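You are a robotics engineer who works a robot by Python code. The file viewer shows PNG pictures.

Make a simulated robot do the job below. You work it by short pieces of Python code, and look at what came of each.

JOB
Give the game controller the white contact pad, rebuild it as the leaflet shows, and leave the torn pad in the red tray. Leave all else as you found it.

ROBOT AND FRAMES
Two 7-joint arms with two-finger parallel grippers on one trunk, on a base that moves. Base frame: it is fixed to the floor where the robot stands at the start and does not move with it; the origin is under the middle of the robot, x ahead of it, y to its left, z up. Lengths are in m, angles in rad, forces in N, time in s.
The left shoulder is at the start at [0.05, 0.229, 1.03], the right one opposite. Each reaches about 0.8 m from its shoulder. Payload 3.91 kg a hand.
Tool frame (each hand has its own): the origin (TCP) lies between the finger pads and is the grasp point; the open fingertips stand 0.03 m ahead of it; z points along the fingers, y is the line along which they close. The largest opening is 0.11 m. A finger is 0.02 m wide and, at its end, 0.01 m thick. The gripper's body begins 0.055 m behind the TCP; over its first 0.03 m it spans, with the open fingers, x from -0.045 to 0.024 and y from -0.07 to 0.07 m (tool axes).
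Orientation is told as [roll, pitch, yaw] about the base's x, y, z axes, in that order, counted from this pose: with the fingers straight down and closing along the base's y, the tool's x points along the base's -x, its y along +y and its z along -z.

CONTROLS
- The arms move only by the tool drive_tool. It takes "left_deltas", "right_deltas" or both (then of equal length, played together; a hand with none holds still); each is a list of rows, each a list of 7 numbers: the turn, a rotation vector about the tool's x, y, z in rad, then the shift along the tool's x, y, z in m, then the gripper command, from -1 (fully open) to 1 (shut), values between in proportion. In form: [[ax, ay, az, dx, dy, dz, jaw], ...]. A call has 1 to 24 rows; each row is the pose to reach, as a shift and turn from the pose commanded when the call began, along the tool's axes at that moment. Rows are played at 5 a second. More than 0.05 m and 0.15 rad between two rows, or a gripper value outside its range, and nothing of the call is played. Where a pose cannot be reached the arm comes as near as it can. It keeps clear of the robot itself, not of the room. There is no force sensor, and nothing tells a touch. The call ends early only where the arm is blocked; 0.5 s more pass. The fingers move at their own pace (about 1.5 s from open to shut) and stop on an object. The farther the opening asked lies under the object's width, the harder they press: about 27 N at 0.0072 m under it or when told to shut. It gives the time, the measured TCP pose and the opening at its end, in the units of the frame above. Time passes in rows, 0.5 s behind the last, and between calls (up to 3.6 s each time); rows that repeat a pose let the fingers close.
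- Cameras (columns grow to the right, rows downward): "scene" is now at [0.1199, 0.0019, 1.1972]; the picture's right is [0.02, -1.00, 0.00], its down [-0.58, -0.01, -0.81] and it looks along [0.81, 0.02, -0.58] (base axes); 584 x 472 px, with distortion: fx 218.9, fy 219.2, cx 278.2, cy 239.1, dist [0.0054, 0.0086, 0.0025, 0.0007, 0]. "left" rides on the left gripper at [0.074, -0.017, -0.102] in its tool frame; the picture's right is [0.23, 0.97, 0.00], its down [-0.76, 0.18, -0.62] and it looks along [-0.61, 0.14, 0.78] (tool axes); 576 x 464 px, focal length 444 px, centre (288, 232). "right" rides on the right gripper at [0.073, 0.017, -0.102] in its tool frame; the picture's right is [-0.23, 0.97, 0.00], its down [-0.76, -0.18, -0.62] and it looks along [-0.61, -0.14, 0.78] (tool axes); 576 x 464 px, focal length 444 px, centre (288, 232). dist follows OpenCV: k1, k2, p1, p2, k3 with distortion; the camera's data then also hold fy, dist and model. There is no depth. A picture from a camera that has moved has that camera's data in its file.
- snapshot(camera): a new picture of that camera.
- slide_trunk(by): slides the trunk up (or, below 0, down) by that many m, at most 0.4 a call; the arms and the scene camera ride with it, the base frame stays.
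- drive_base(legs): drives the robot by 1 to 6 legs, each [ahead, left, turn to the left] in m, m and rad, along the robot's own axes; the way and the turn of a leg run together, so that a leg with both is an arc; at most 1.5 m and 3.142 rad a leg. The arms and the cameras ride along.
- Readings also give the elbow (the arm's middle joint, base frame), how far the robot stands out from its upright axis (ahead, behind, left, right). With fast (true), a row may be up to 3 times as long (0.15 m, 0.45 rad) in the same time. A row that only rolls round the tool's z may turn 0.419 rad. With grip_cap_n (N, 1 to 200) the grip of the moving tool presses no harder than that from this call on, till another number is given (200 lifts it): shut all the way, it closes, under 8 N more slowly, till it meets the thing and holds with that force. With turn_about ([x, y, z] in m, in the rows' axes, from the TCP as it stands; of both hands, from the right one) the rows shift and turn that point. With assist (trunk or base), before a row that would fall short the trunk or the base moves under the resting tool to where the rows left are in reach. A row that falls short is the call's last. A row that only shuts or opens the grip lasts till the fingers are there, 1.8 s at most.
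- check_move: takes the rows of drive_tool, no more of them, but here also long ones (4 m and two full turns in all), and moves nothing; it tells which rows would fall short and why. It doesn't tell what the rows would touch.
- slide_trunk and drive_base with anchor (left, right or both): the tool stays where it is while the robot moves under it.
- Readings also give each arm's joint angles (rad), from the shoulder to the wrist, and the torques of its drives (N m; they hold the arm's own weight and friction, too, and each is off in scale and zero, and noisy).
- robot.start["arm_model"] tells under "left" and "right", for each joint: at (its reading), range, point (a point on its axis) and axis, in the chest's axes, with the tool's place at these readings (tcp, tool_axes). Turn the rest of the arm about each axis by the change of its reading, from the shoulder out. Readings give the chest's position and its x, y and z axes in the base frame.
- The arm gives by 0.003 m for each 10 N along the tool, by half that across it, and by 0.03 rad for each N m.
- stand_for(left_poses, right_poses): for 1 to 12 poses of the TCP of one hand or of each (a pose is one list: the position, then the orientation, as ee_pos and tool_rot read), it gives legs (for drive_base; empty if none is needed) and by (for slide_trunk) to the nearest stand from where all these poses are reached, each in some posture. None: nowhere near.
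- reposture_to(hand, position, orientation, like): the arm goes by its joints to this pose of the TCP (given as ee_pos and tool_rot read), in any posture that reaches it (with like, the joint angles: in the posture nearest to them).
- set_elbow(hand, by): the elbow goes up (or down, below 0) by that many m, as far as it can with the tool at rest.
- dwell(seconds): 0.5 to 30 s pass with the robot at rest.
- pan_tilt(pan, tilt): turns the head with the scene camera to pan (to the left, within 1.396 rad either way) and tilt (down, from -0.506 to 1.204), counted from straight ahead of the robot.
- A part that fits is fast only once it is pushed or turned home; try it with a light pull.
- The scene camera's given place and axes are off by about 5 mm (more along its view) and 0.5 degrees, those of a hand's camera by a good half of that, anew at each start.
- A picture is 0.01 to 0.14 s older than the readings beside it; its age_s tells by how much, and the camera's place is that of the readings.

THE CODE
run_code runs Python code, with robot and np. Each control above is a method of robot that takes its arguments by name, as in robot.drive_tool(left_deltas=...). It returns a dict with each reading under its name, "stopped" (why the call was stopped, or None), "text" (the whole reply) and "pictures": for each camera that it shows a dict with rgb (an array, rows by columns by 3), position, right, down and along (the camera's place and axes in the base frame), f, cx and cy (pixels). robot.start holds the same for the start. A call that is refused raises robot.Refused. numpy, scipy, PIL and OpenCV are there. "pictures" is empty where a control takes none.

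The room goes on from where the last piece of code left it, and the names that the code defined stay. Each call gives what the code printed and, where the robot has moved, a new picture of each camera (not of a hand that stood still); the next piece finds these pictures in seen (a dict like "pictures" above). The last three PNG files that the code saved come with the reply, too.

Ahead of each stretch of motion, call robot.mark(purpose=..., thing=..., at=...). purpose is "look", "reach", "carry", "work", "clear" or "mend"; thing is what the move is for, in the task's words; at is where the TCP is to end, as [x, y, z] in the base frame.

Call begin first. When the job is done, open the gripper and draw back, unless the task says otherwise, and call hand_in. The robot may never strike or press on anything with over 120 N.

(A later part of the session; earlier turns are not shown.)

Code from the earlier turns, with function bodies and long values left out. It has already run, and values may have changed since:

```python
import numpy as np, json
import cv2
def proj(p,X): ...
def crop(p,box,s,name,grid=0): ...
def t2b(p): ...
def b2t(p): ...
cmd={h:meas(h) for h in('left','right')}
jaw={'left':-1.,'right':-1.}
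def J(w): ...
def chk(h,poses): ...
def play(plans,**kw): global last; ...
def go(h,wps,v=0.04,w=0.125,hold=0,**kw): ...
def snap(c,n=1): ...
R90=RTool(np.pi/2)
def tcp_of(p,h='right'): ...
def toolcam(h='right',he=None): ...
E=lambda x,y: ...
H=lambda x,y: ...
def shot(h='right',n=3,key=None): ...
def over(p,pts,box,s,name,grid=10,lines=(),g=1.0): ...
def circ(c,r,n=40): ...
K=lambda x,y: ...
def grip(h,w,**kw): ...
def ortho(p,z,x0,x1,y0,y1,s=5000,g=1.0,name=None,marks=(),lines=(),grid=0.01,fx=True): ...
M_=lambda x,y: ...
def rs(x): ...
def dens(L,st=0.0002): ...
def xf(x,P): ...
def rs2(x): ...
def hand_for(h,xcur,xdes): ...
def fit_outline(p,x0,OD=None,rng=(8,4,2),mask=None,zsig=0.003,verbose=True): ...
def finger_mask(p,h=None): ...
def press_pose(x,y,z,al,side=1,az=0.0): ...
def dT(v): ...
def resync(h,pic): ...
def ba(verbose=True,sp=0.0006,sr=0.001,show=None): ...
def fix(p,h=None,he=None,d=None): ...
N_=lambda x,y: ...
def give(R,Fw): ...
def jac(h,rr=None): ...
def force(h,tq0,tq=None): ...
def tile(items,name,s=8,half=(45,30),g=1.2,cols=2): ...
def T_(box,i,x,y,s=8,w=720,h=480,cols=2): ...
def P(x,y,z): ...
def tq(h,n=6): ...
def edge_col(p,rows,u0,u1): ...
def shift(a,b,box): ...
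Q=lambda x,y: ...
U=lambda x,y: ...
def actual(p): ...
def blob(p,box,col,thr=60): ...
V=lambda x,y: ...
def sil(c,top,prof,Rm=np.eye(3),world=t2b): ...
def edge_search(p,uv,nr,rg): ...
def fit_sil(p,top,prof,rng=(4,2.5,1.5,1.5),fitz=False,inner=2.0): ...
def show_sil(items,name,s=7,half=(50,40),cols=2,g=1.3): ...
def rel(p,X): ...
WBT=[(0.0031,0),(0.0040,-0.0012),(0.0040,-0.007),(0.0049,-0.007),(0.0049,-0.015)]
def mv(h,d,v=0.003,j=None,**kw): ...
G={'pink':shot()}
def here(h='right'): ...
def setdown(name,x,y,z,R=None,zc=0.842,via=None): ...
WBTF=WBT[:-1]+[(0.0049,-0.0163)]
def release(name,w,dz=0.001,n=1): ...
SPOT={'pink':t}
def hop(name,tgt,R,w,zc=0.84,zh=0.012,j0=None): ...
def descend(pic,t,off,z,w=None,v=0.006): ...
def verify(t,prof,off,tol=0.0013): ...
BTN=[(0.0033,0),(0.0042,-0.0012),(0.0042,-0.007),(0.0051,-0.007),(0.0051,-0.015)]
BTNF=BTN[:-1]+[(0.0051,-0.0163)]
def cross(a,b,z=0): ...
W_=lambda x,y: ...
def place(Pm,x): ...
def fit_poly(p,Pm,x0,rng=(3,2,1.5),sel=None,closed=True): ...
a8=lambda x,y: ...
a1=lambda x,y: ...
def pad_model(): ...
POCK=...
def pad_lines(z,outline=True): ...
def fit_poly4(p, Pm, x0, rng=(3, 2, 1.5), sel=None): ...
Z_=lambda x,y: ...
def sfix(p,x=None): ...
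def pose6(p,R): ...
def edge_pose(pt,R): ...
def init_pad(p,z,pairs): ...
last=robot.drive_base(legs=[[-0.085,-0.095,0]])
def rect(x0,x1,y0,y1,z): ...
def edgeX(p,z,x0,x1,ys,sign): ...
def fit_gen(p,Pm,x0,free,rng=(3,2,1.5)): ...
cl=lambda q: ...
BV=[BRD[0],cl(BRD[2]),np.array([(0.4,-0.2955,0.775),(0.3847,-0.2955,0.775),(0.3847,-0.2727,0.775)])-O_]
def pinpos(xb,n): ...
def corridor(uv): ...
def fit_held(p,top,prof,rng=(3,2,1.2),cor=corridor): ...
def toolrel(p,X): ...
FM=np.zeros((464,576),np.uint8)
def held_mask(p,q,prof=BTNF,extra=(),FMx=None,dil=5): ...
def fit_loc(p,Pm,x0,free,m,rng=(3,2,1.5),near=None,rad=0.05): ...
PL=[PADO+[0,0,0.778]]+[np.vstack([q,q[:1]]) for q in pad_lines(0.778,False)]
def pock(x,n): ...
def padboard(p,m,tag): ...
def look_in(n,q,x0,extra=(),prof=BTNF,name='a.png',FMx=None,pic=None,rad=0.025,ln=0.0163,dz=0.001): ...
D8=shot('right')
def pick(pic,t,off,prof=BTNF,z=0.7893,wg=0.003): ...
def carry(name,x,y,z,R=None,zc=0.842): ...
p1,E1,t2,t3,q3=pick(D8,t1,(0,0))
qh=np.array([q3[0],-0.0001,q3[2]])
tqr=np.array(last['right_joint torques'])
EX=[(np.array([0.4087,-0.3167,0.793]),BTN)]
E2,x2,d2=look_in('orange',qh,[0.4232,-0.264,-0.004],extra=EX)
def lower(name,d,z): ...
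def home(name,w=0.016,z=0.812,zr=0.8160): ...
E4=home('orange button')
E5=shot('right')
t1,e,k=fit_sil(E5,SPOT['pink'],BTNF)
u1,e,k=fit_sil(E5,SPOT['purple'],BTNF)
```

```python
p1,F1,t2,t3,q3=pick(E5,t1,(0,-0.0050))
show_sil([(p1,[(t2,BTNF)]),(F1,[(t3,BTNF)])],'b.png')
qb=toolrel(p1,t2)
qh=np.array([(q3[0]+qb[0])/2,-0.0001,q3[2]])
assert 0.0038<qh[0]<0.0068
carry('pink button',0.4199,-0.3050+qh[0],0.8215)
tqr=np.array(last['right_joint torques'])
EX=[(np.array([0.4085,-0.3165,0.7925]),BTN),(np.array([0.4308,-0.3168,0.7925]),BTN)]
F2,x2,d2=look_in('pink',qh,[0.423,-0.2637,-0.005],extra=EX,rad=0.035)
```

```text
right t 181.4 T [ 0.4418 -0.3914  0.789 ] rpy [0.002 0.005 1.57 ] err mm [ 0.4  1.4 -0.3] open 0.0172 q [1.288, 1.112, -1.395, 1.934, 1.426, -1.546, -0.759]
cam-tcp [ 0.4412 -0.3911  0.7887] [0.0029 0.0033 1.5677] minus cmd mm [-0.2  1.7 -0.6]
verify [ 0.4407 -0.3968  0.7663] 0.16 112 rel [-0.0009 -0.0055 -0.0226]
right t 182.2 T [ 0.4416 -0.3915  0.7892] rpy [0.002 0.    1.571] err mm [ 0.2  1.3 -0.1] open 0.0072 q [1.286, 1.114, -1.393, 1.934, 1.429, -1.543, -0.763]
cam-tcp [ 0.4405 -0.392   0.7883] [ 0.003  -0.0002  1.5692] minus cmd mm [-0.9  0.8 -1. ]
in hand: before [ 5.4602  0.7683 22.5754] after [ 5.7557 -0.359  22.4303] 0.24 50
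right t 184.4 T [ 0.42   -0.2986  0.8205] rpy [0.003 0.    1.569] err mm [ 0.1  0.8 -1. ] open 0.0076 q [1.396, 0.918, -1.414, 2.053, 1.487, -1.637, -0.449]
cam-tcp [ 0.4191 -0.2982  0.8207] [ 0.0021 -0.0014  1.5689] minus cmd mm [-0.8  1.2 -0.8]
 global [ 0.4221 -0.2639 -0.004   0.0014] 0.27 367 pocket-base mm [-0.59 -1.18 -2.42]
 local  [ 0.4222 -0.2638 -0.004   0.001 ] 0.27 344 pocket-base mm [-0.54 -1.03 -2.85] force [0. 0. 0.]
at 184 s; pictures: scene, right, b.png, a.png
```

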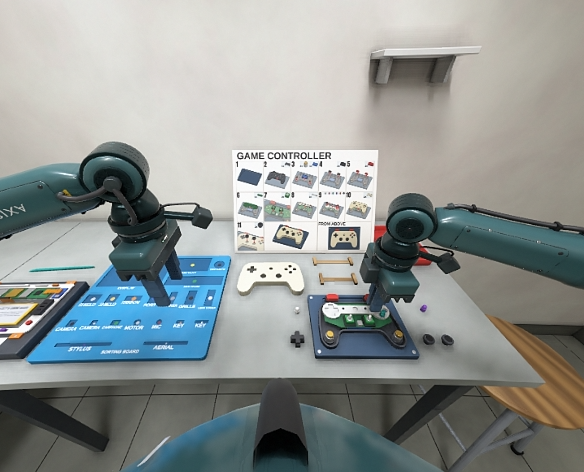

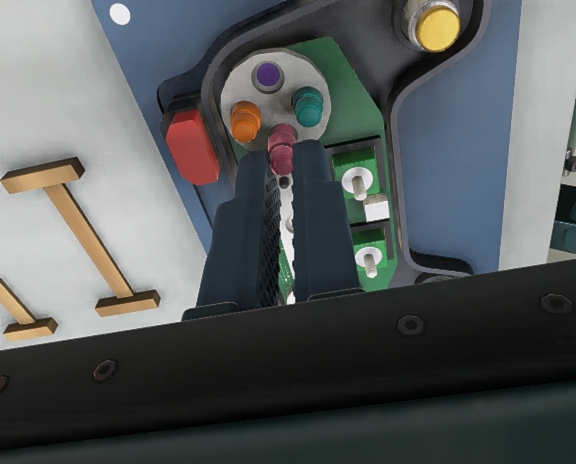

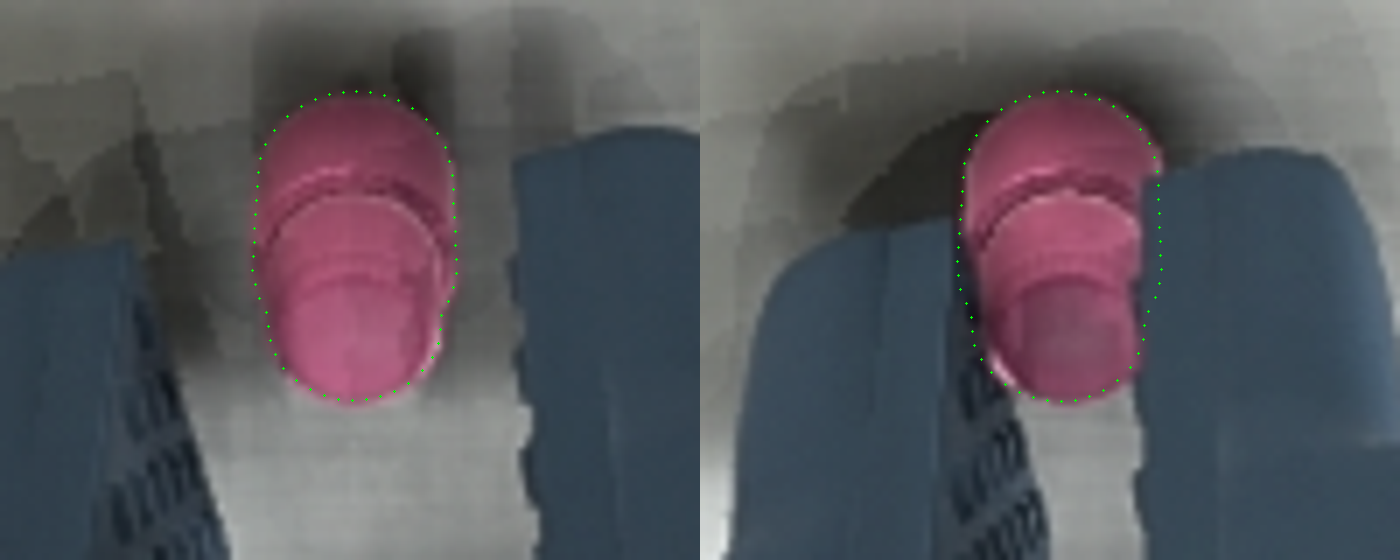

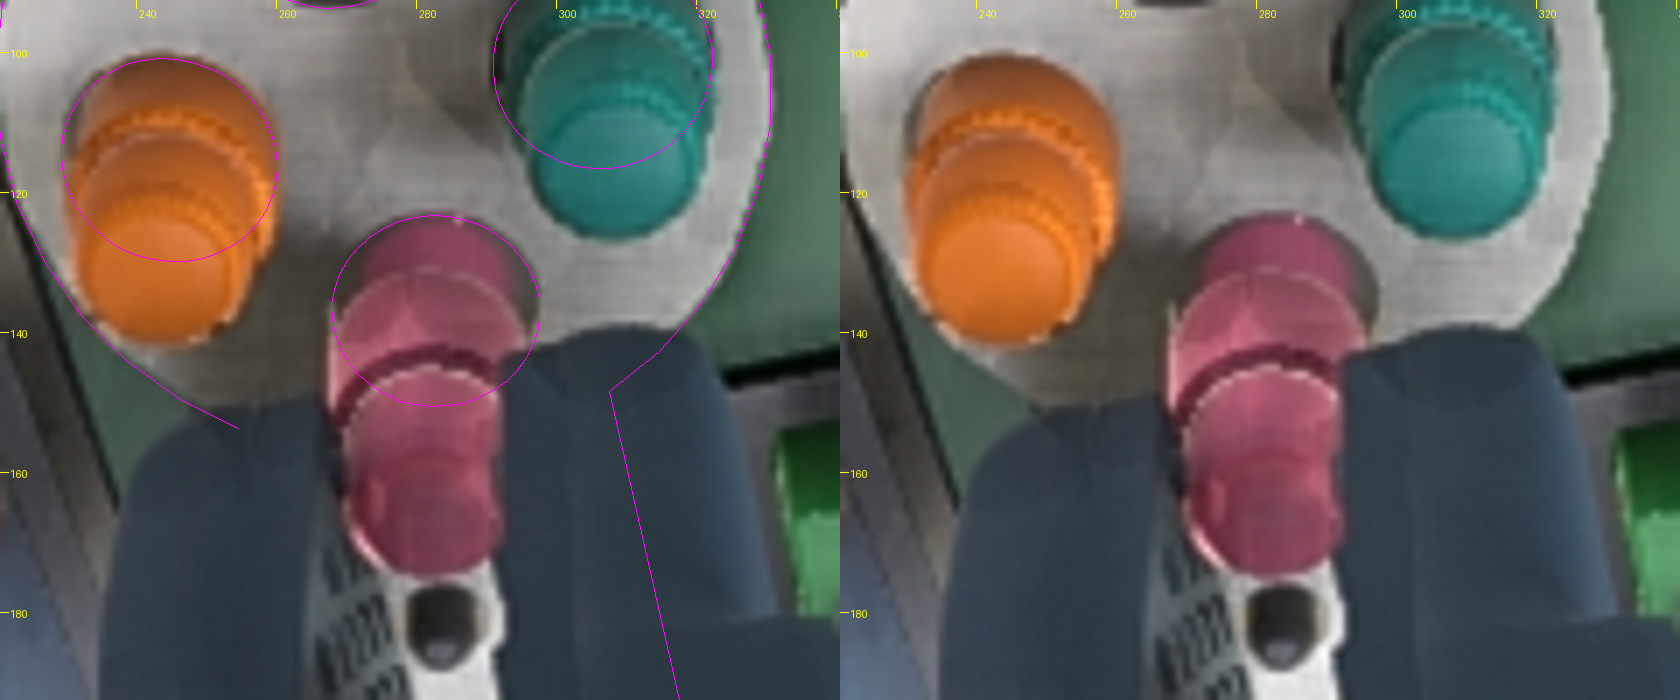

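```python
def base_check(p,q,x,n,name='a.png',prof=BTNF,ln=0.0163,rb=0.0051):
    Pp,Rr_=actual(p);top=b2t(Pp+Rr_@q);b=b2t(Pp+Rr_@(q+[0,0,ln]));u,v=proj(fix(p),t2b(b))[0]
    over(p,[],(int(u-30),int(v-28),int(u+30),int(v+45)),14,name,10,lines=[circ(b,rb),circ(pock(x,n),0.0055),circ(top,0.0033),circ(top-[0,0,0.007],rb)],g=1.5)
    c=fix(p);print(np.array([(proj(c,t2b(b+np.eye(3)[i]*0.001))[0]-[u,v]) for i in range(3)]).T.round(2))
base_check(F2,qh,x2,'pink')
Pp,Rr_=actual(F2);tt,e,k=fit_held(F2,b2t(Pp+Rr_@qh),BTNF);print(toolrel(F2,tt)*1000,qh*1000,e,k)
```

```text
[[-2.65  0.65 -0.02]
 [ 0.57  2.4   1.29]]
[ 5.776  -0.158  22.4299] [ 5.6079 -0.1    22.4303] 0.12 49
at 184 s; pictures: a.png
```

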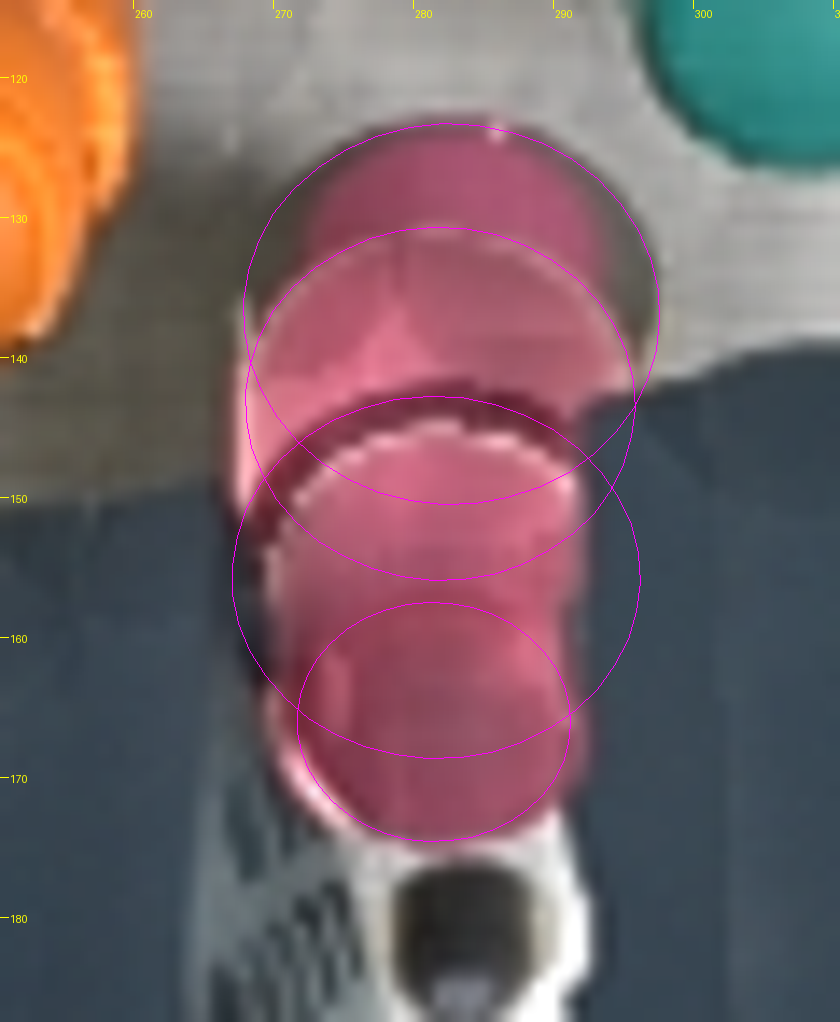

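```python
lower('pink button',(-0.0006,-0.0011),0.8142)
F3,x3,d3=look_in('pink',qh,x2,extra=EX,rad=0.035)
```

```text
right t 185.6 T [ 0.4207 -0.2995  0.815 ] rpy [0.003 0.    1.569] err mm [1.4 1.  0.8] open 0.0076 q [1.386, 0.923, -1.419, 2.054, 1.475, -1.627, -0.452]
cam-tcp [ 0.4188 -0.2988  0.8153] [ 0.0009 -0.0014  1.5699] minus cmd mm [-0.5  1.7  1.1]
 global [ 0.4232 -0.2648 -0.0083  0.002 ] 0.41 329 pocket-base mm [-0.   -1.35  3.56]
 local  [ 0.4232 -0.2646 -0.0083  0.001 ] 0.45 294 pocket-base mm [ 0.02 -1.11  2.59] force [ 0.2 -0.3 -4.7]
at 186 s; pictures: scene, right, a.png
```

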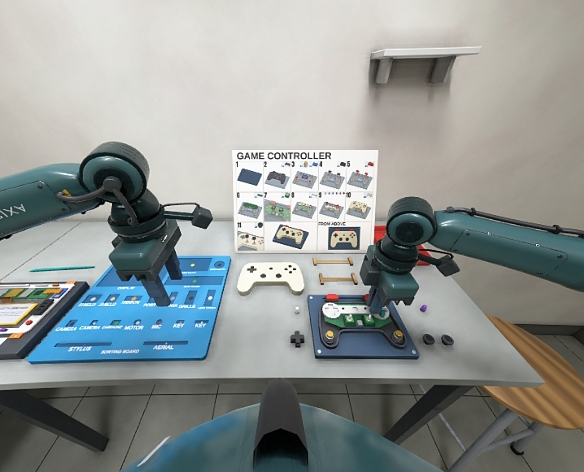

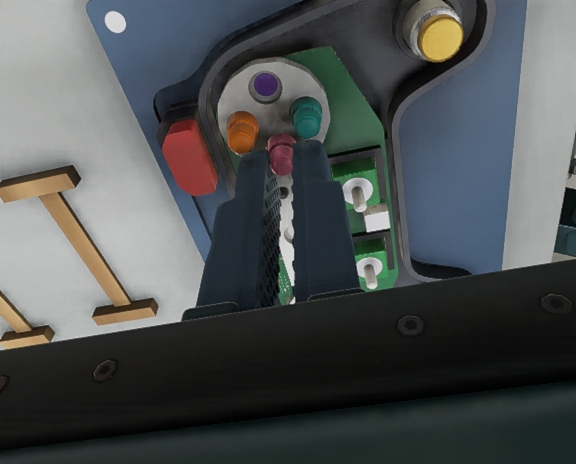

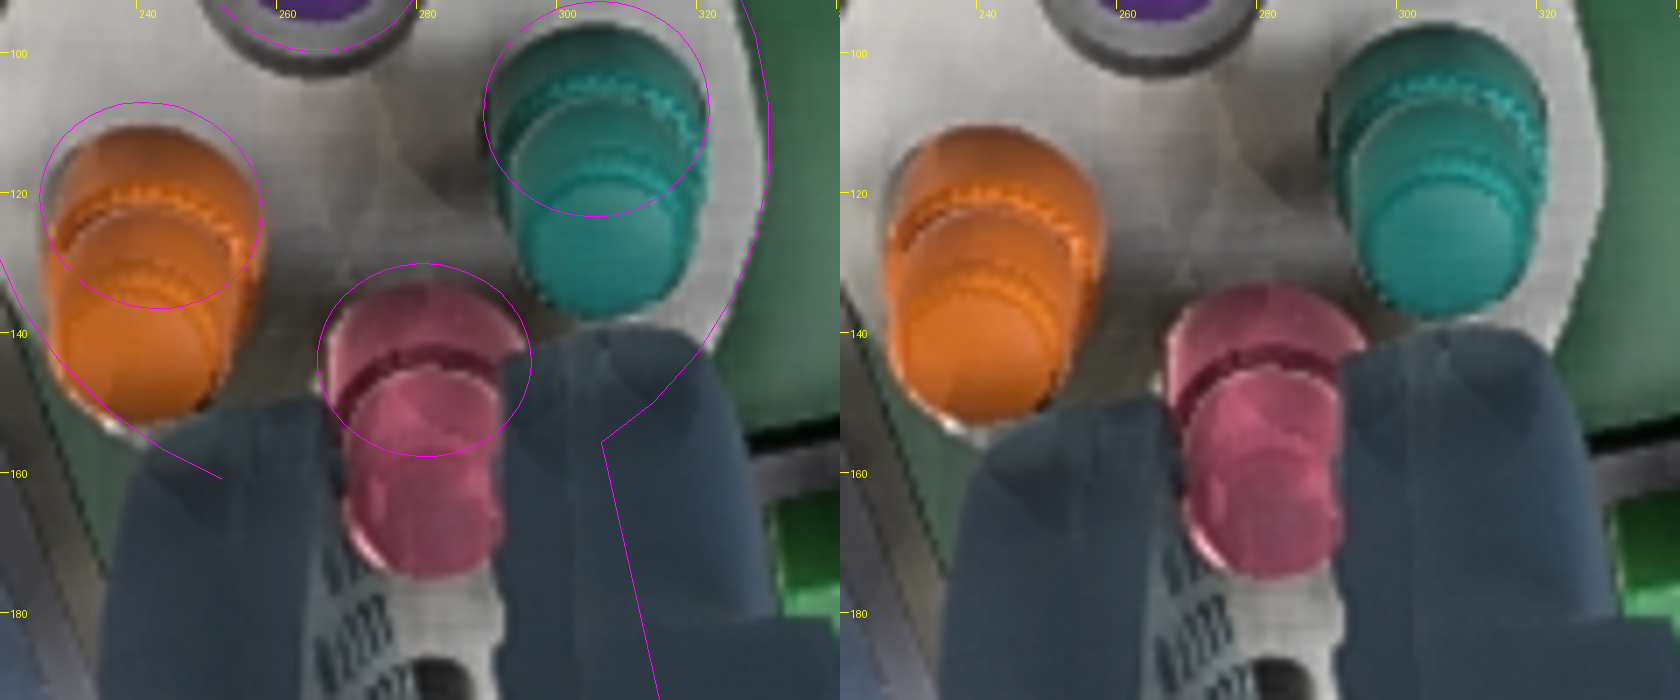

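```python
F4=home('pink button',w=0.015,z=0.8115,zr=0.8155)
hop('purple button',[0.4400,-0.4358,0.7905],R90,0.018)
F5=shot('right'); t1,e,k=fit_sil(F5,u1,BTNF); print(t1,e,k,rel(F5,t1))
show_sil([(F4,[(np.array([0.4197,-0.3048,0.7925]),BTN)]),(F5,[(t1,BTNF)])],'a.png')
```

```text
right t 186.2 T [ 0.421  -0.2995  0.8149] rpy [0.001 0.    1.569] err mm [1.7 1.  3.4] open 0.0076 q [1.384, 0.923, -1.419, 2.053, 1.473, -1.625, -0.452]
press [  1.6   0.6 -10.6]
right t 187.0 T [ 0.4209 -0.2994  0.8147] rpy [0.001 0.    1.569] err mm [ 1.6  1.1 -1.3] open 0.0154 q [1.384, 0.923, -1.417, 2.054, 1.473, -1.627, -0.45]
cam-tcp [ 0.419  -0.2987  0.815 ] [-0.0003 -0.0008  1.5698] minus cmd mm [-0.3  1.8 -1. ]
right t 189.3 T [ 0.4401 -0.4348  0.8015] rpy [-0.     0.004  1.57 ] err mm [ 0.1  1.  -1. ] open 0.0177 q [1.316, 1.215, -1.388, 1.908, 1.466, -1.548, -0.885]
cam-tcp [ 0.4384 -0.4351  0.8022] [-0.0008  0.004   1.5697] minus cmd mm [-1.6  0.7 -0.3]
[ 0.4402 -0.4305  0.7663] 0.52 102 [ 0.001   0.0044 -0.0356]
at 189 s; pictures: scene, right, a.png
```

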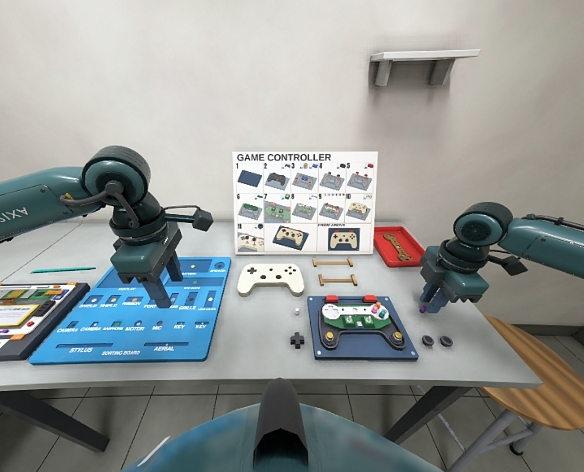

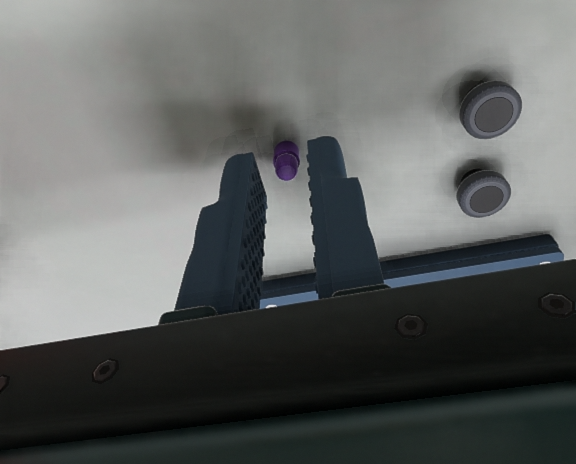

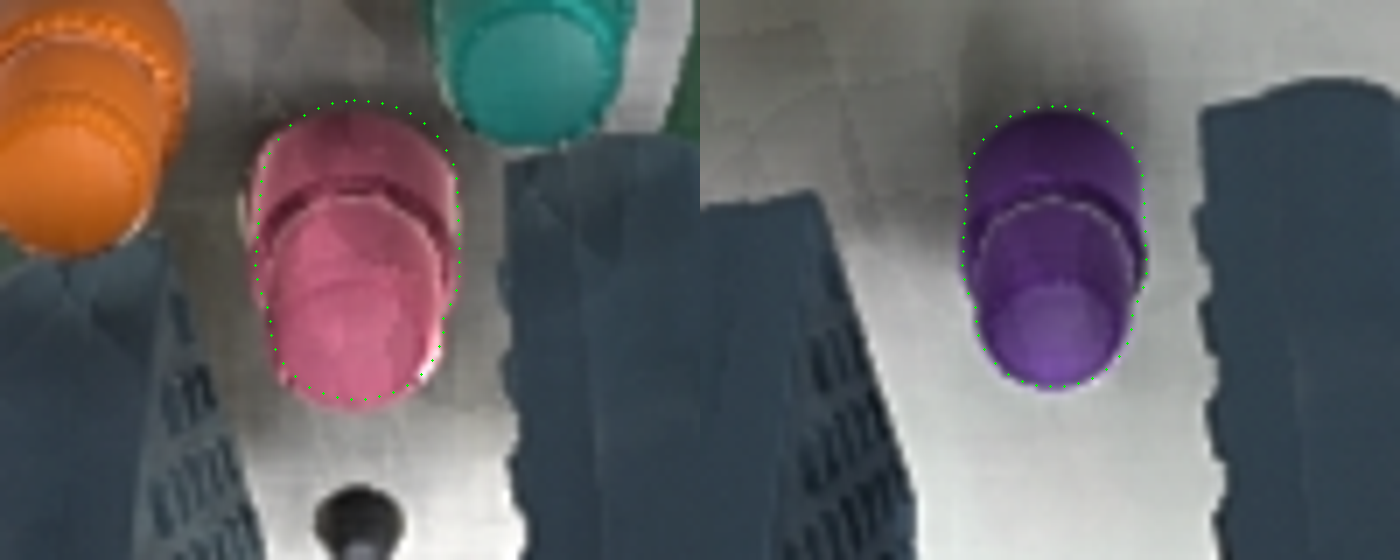

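```python
p1,G1,t2,t3,q3=pick(F5,t1,(0,0.0054))
show_sil([(p1,[(t2,BTNF)]),(G1,[(t3,BTNF)])],'b.png')
qb=toolrel(p1,t2)
qh=np.array([(q3[0]+qb[0])/2,-0.0002,q3[2]])
assert -0.0068<qh[0]<-0.0038
carry('purple button',0.4192,-0.3286+qh[0],0.8210)
tqr=np.array(last['right_joint torques'])
EX=[(np.array([0.4083,-0.3165,0.7925]),BTN),(np.array([0.4305,-0.3165,0.7925]),BTN),(np.array([0.4197,-0.3048,0.7925]),BTN)]
G2,x2,d2=look_in('purple',qh,[0.4226,-0.2638,-0.005],extra=EX,rad=0.035)
base_check(G2,qh,x2,'purple','c.png')
```

```text
right t 190.3 T [ 0.4411 -0.4375  0.7892] rpy [0.    0.004 1.568] err mm [ 0.2 -0.7 -0.1] open 0.0177 q [1.292, 1.208, -1.4, 1.894, 1.445, -1.518, -0.892]
cam-tcp [ 0.4398 -0.4346  0.7892] [-0.0014  0.0016  1.5684] minus cmd mm [-1.2  2.2 -0.1]
verify [ 0.4394 -0.4296  0.7663] 0.22 77 rel [-0.0011  0.0064 -0.0229]
right t 191.4 T [ 0.4411 -0.4374  0.7896] rpy [-0.002  0.004  1.568] err mm [ 0.1 -0.6  0.3] open 0.0073 q [1.29, 1.21, -1.398, 1.894, 1.445, -1.517, -0.892]
cam-tcp [ 0.4397 -0.4345  0.7895] [-0.0027  0.0014  1.5686] minus cmd mm [-1.3  2.2  0.2]
in hand: before [-6.459   1.1424 22.8927] after [-6.6663  0.4099 23.2572] 0.11 43
right t 193.7 T [ 0.4193 -0.3353  0.8216] rpy [-0.002 -0.003  1.569] err mm [ 0.1 -0.1  0.6] open 0.0073 q [1.382, 1.028, -1.403, 2.063, 1.489, -1.618, -0.548]
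cam-tcp [ 0.4187 -0.3345  0.8208] [ 0.0001 -0.0027  1.5689] minus cmd mm [-0.5  0.7 -0.2]
 global [ 0.4215 -0.2567  0.0236 -0.0134] 0.46 69 pocket-base mm [  0.73   7.63 -17.11]
 local  [ 0.4208 -0.2559  0.0236  0.001 ] 0.07 20 pocket-base mm [ 0.05  8.45 -2.66] force [0. 0. 0.]
[[-2.53  0.59  0.01]
 [ 0.52  2.19  1.35]]
at 194 s; pictures: scene, right, b.png, a.png, c.png
```

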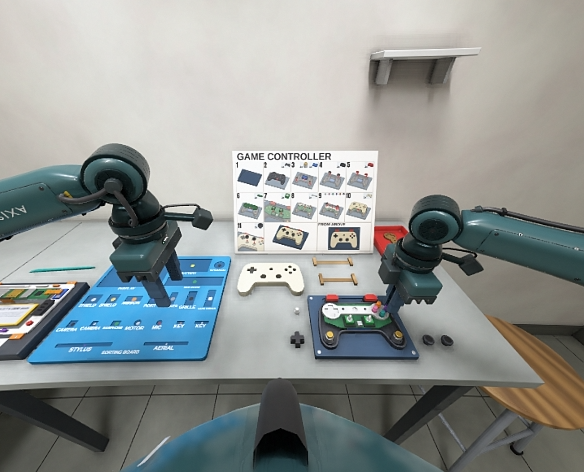

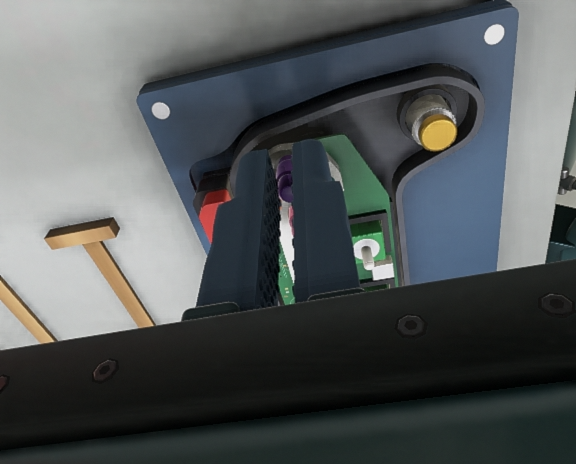

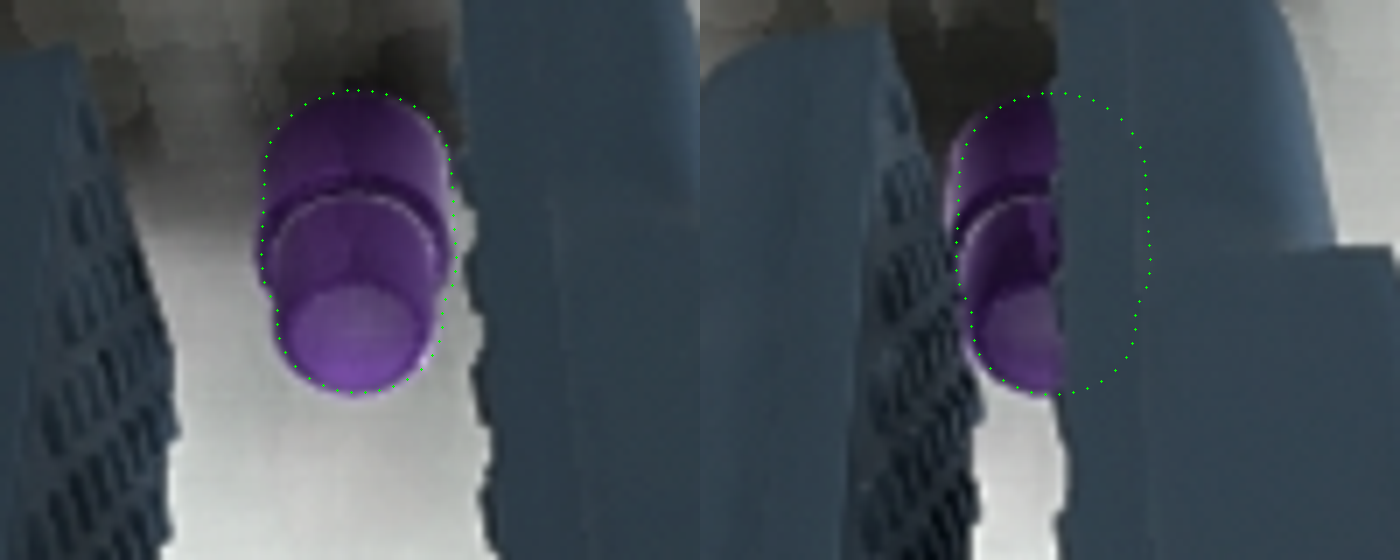

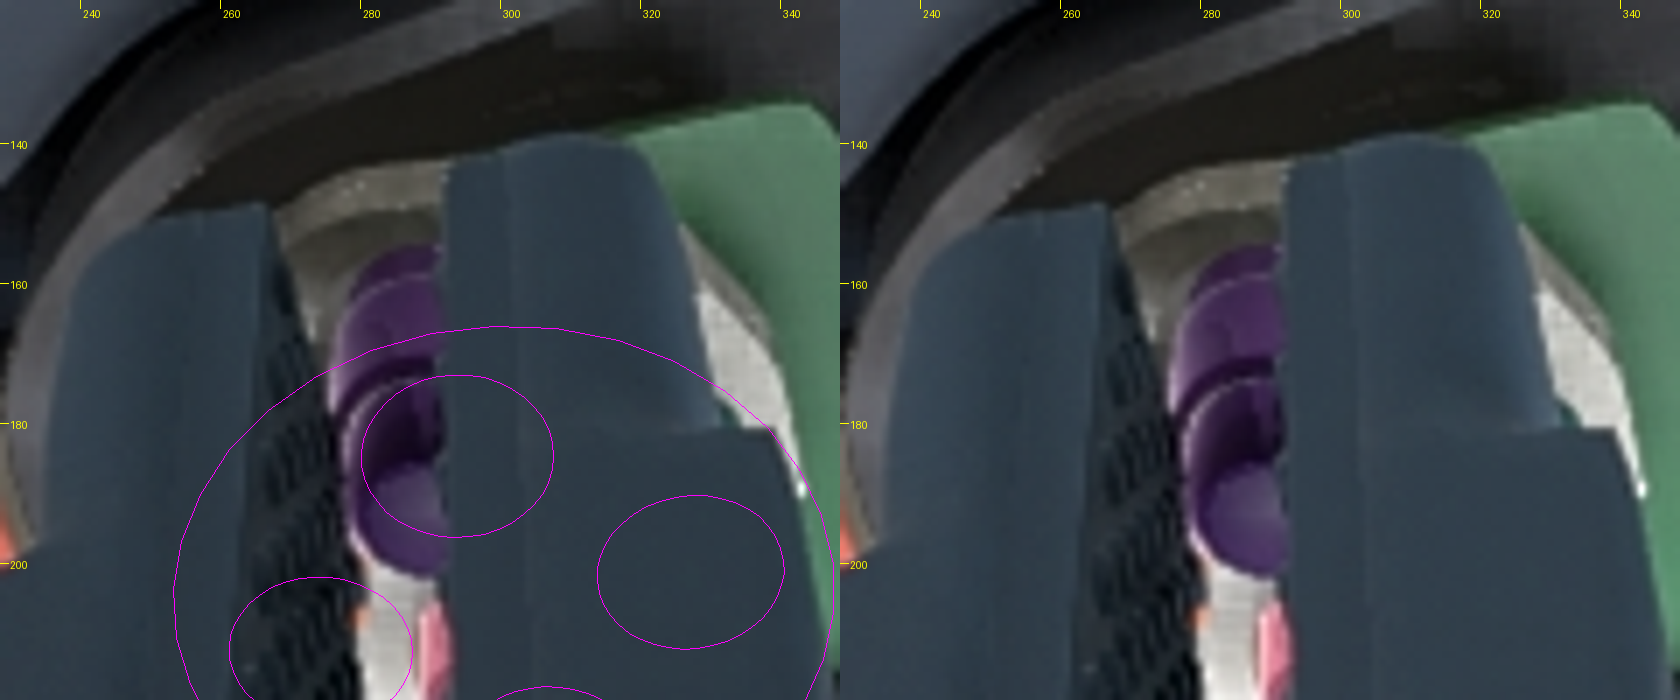

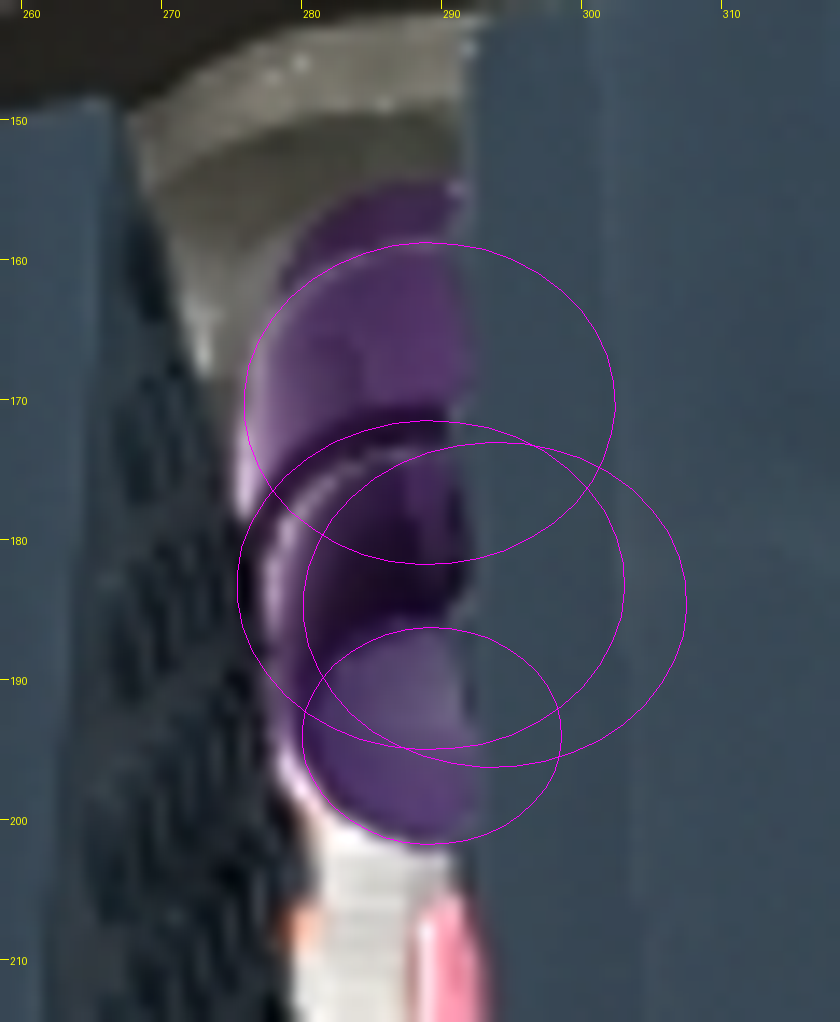

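```python
m=held_mask(G2,qh,BTNF,EX,dil=3)
for x0 in ([0.4226,-0.2638,-0.005,0.001],[0.4222,-0.2645,-0.005,0.001]):
    x,e,k=fit_loc(G2,PL,x0,[0,1],m,rng=(2,1.5,1),near=np.array(POCK['purple']),rad=0.03)
    Pp,Rr_=actual(G2);b=b2t(Pp+Rr_@(qh+[0,0,0.0163]));print(x,e,k,(pock(x,'purple')-b)*1000)
# transfer by the board's marks
for tag,p in [('F2',F2),('F3',F3),('G2',G2)]:
    mm=cv2.dilate(FM,np.ones((5,5),np.uint8))>0
    xb_,e,k=fit_loc(p,BV,[0.4228,-0.2638,0,0.001],[0,1],mm,rng=(3,2,1.5));print(tag,xb_,e,k)
over(G2,[],(240,120,400,290),7,'a.png',20,lines=[place(q_,x)+[0,0,0.001] for q_ in PL]+[place(q_,xb_)+[0,0,0.001] for q_ in BV],g=1.5)
base_check(G2,qh,x,'purple','c.png')
```

```text
[ 0.4228 -0.2641 -0.005   0.001 ] 0.25 92 [ 0.272   0.3565 -2.66  ]
[ 0.4228 -0.2641 -0.005   0.001 ] 0.26 93 [ 0.2541  0.3437 -2.66  ]
F2 [ 0.4224 -0.2633  0.      0.001 ] 0.34 273
F3 [ 0.4235 -0.2629  0.      0.001 ] 0.35 262
G2 [ 0.4229 -0.2636  0.      0.001 ] 0.27 258
[[-2.53  0.59  0.01]
 [ 0.52  2.19  1.35]]
at 194 s; pictures: a.png, c.png
```

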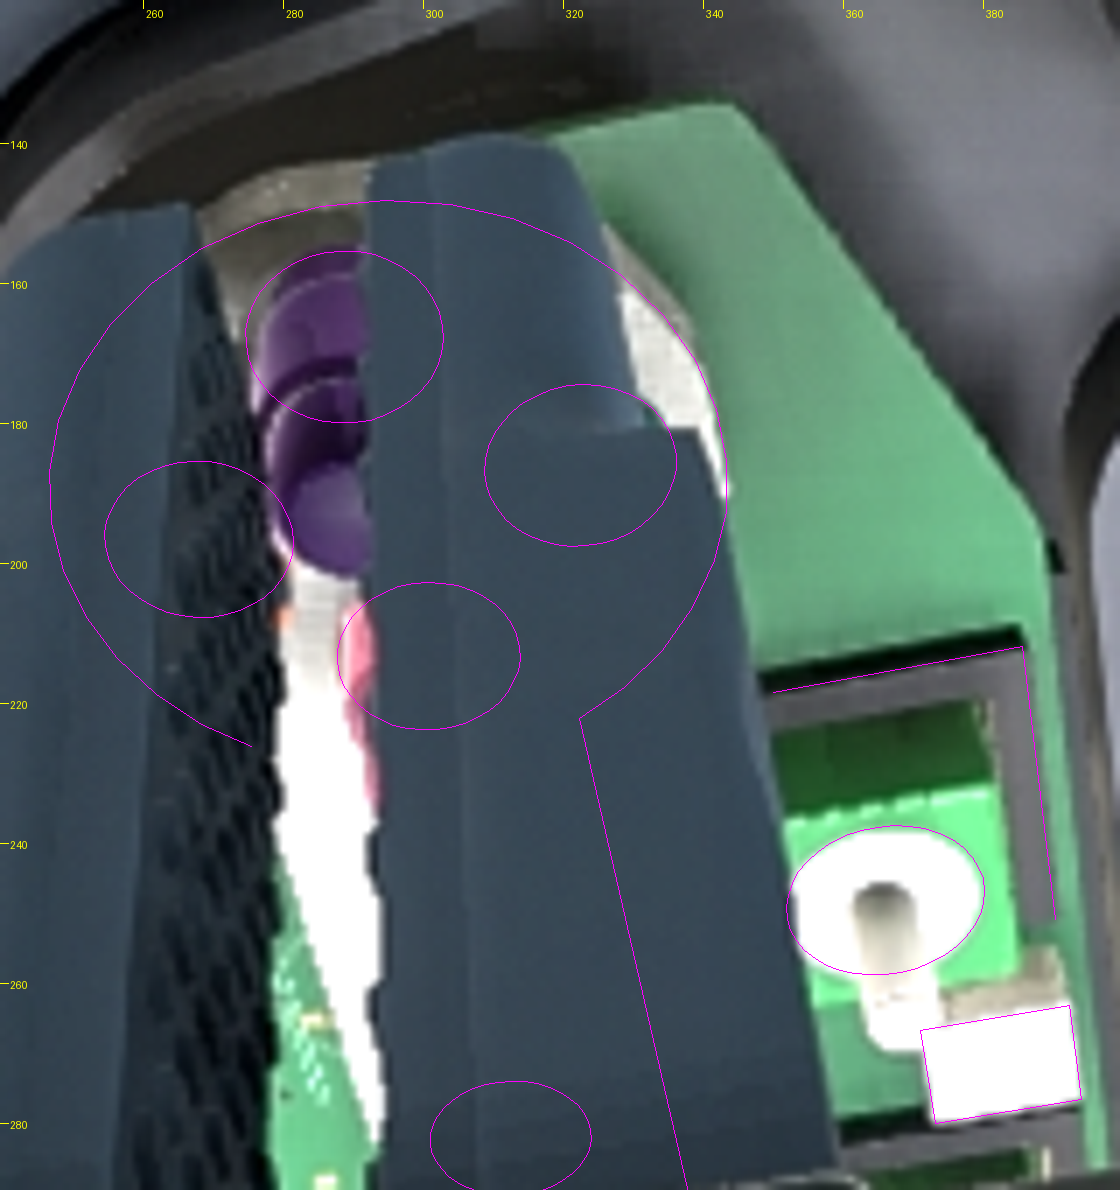

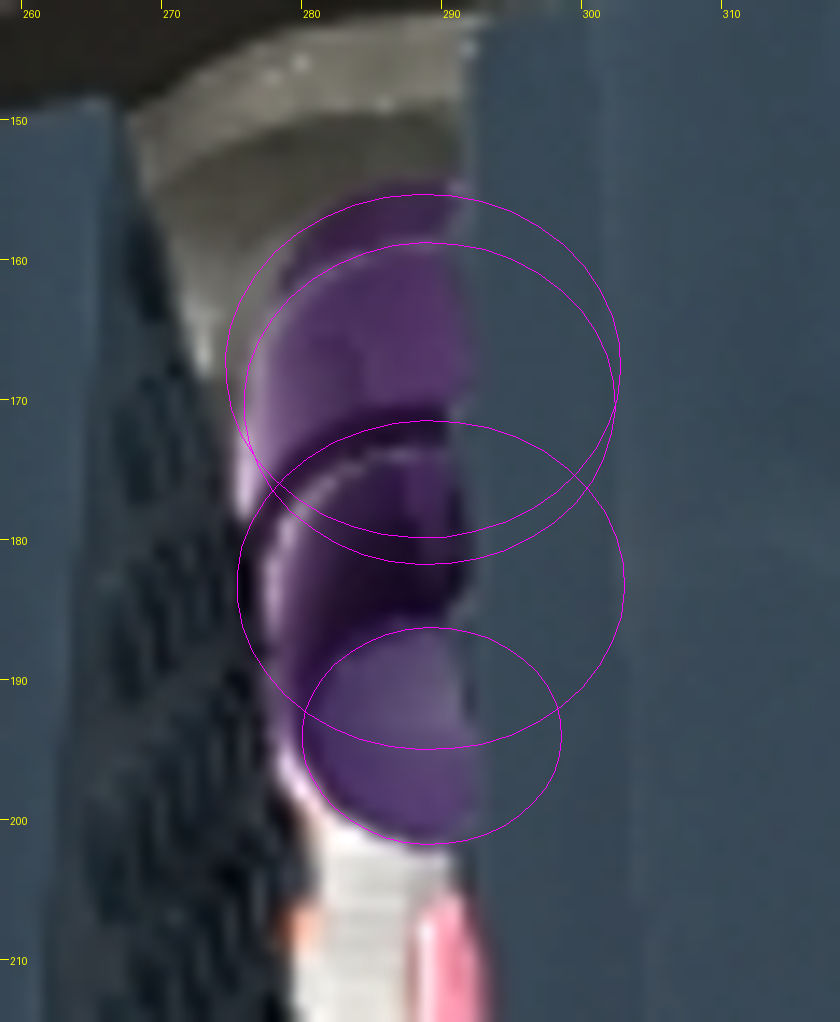

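```python
lower('purple button',(0.0002,0.0001),0.8145)
G3=shot('right');print(force('right',tqr))
m=held_mask(G3,qh,BTNF,EX,dil=3);Pp,Rr_=actual(G3);b=b2t(Pp+Rr_@(qh+[0,0,0.0163]))
x,e,k=fit_loc(G3,PL,x,[0,1],m,rng=(2,1.5,1),near=np.array(POCK['purple']),rad=0.03);print(x,e,k,(pock(x,'purple')-b)*1000)
tile([(G2,(285,175)),(G3,(285,175)),(G['purple'],(285,175))],'a.png',s=10,half=(28,38),g=1.8,cols=3)
```

```text
right t 194.5 T [ 0.4193 -0.335   0.8171] rpy [-0.002 -0.003  1.569] err mm [-0.1  0.   2.6] open 0.0073 q [1.372, 1.028, -1.408, 2.058, 1.477, -1.607, -0.552]
cam-tcp [ 0.4206 -0.3363  0.815 ] [-0.0015 -0.0007  1.5697] minus cmd mm [ 1.2 -1.2  0.5]
[ 0.3  0.  -2.3]
[ 0.4232 -0.2647 -0.005   0.001 ] 0.21 78 [-0.2791  0.5775  2.5132]
(257, 137, 313, 213)
(257, 137, 313, 213)
(257, 137, 313, 213)
at 195 s; pictures: scene, right, a.png
```

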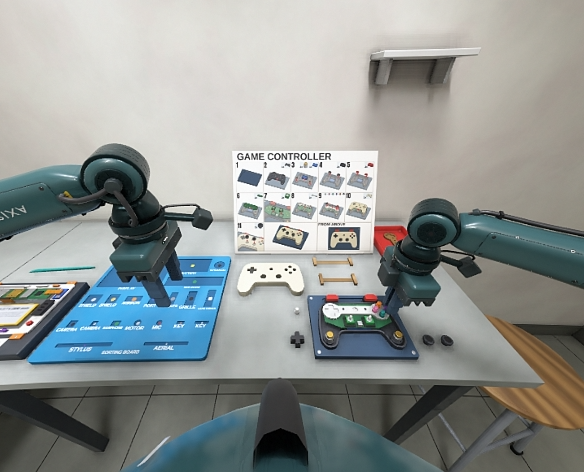

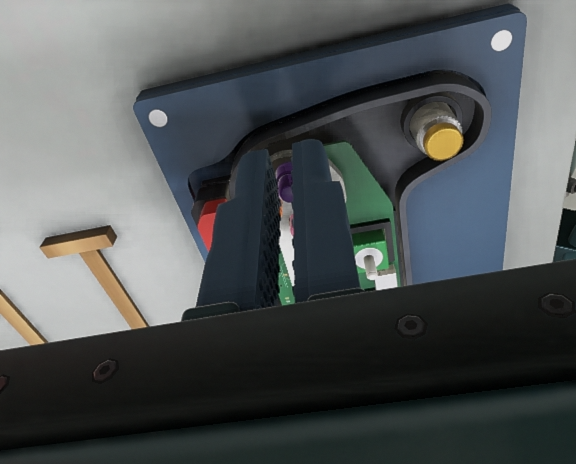

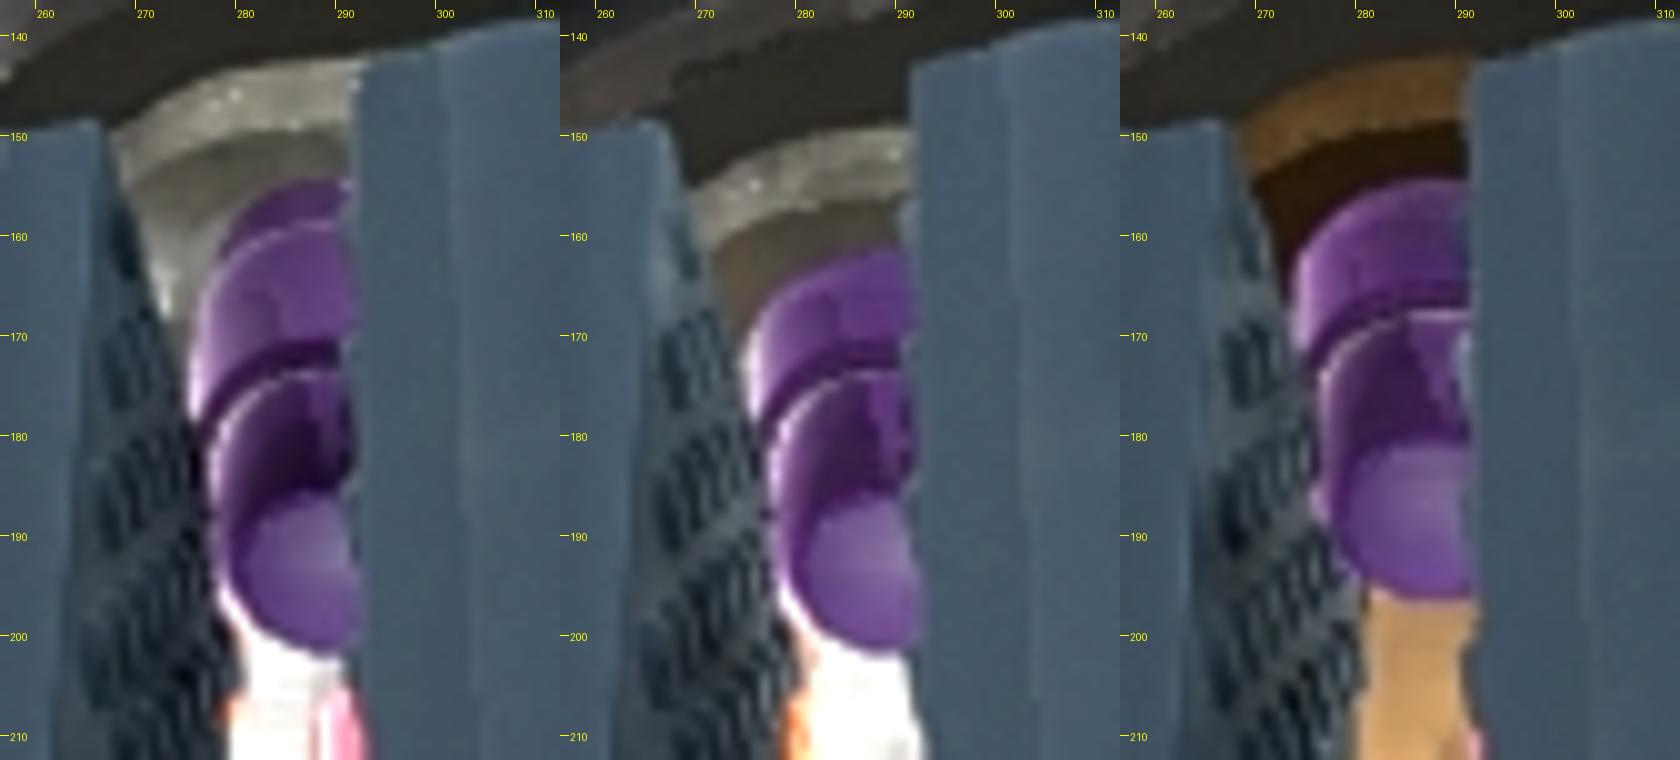

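```python
print(WBT,WBTF,G['white']['open'])
G4=home('purple button',w=0.015,z=0.812,zr=0.816)
hop('white button',[0.4349,-0.1400,0.7905],R90,0.018)
H1=shot('right'); t1,e,k=fit_sil(H1,SPOT['white'],WBTF); print(t1,e,k,rel(H1,t1))
show_sil([(G4,[(np.array([0.4195,-0.3280,0.7925]),BTN)]),(H1,[(t1,WBTF)])],'a.png')
s_=snap('scene',3); crop(s_,(280,260,460,380),6,'b.png')
```

```text
[(0.0031, 0), (0.004, -0.0012), (0.004, -0.007), (0.0049, -0.007), (0.0049, -0.015)] [(0.0031, 0), (0.004, -0.0012), (0.004, -0.007), (0.0049, -0.007), (0.0049, -0.0163)] 0.007
right t 195.0 T [ 0.4192 -0.3349  0.8171] rpy [-0.003 -0.003  1.569] err mm [-0.2  0.1  5.1] open 0.0073 q [1.37, 1.028, -1.408, 2.059, 1.473, -1.606, -0.55]
press [ 0.6  2.3 -7.5]
right t 195.8 T [ 0.4201 -0.3354  0.8167] rpy [-0.003 -0.002  1.569] err mm [ 0.7 -0.4  0.2] open 0.0154 q [1.372, 1.028, -1.407, 2.061, 1.477, -1.609, -0.548]
cam-tcp [ 0.4191 -0.3351  0.8161] [-0.0046 -0.0016  1.5702] minus cmd mm [-0.3 -0.  -0.4]
right t 198.6 T [ 0.435  -0.1395  0.8016] rpy [0.001 0.003 1.569] err mm [ 0.1  0.5 -0.9] open 0.0182 q [1.4, 0.403, -1.485, 1.801, 1.422, -1.627, -0.183]
cam-tcp [ 0.4344 -0.1387  0.8014] [0.0003 0.0033 1.568 ] minus cmd mm [-0.5  1.3 -1.1]
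[ 0.4344 -0.1402  0.7663] 0.48 101 [-0.0003 -0.0011 -0.0352]
at 199 s; pictures: scene, right, a.png, b.png
```

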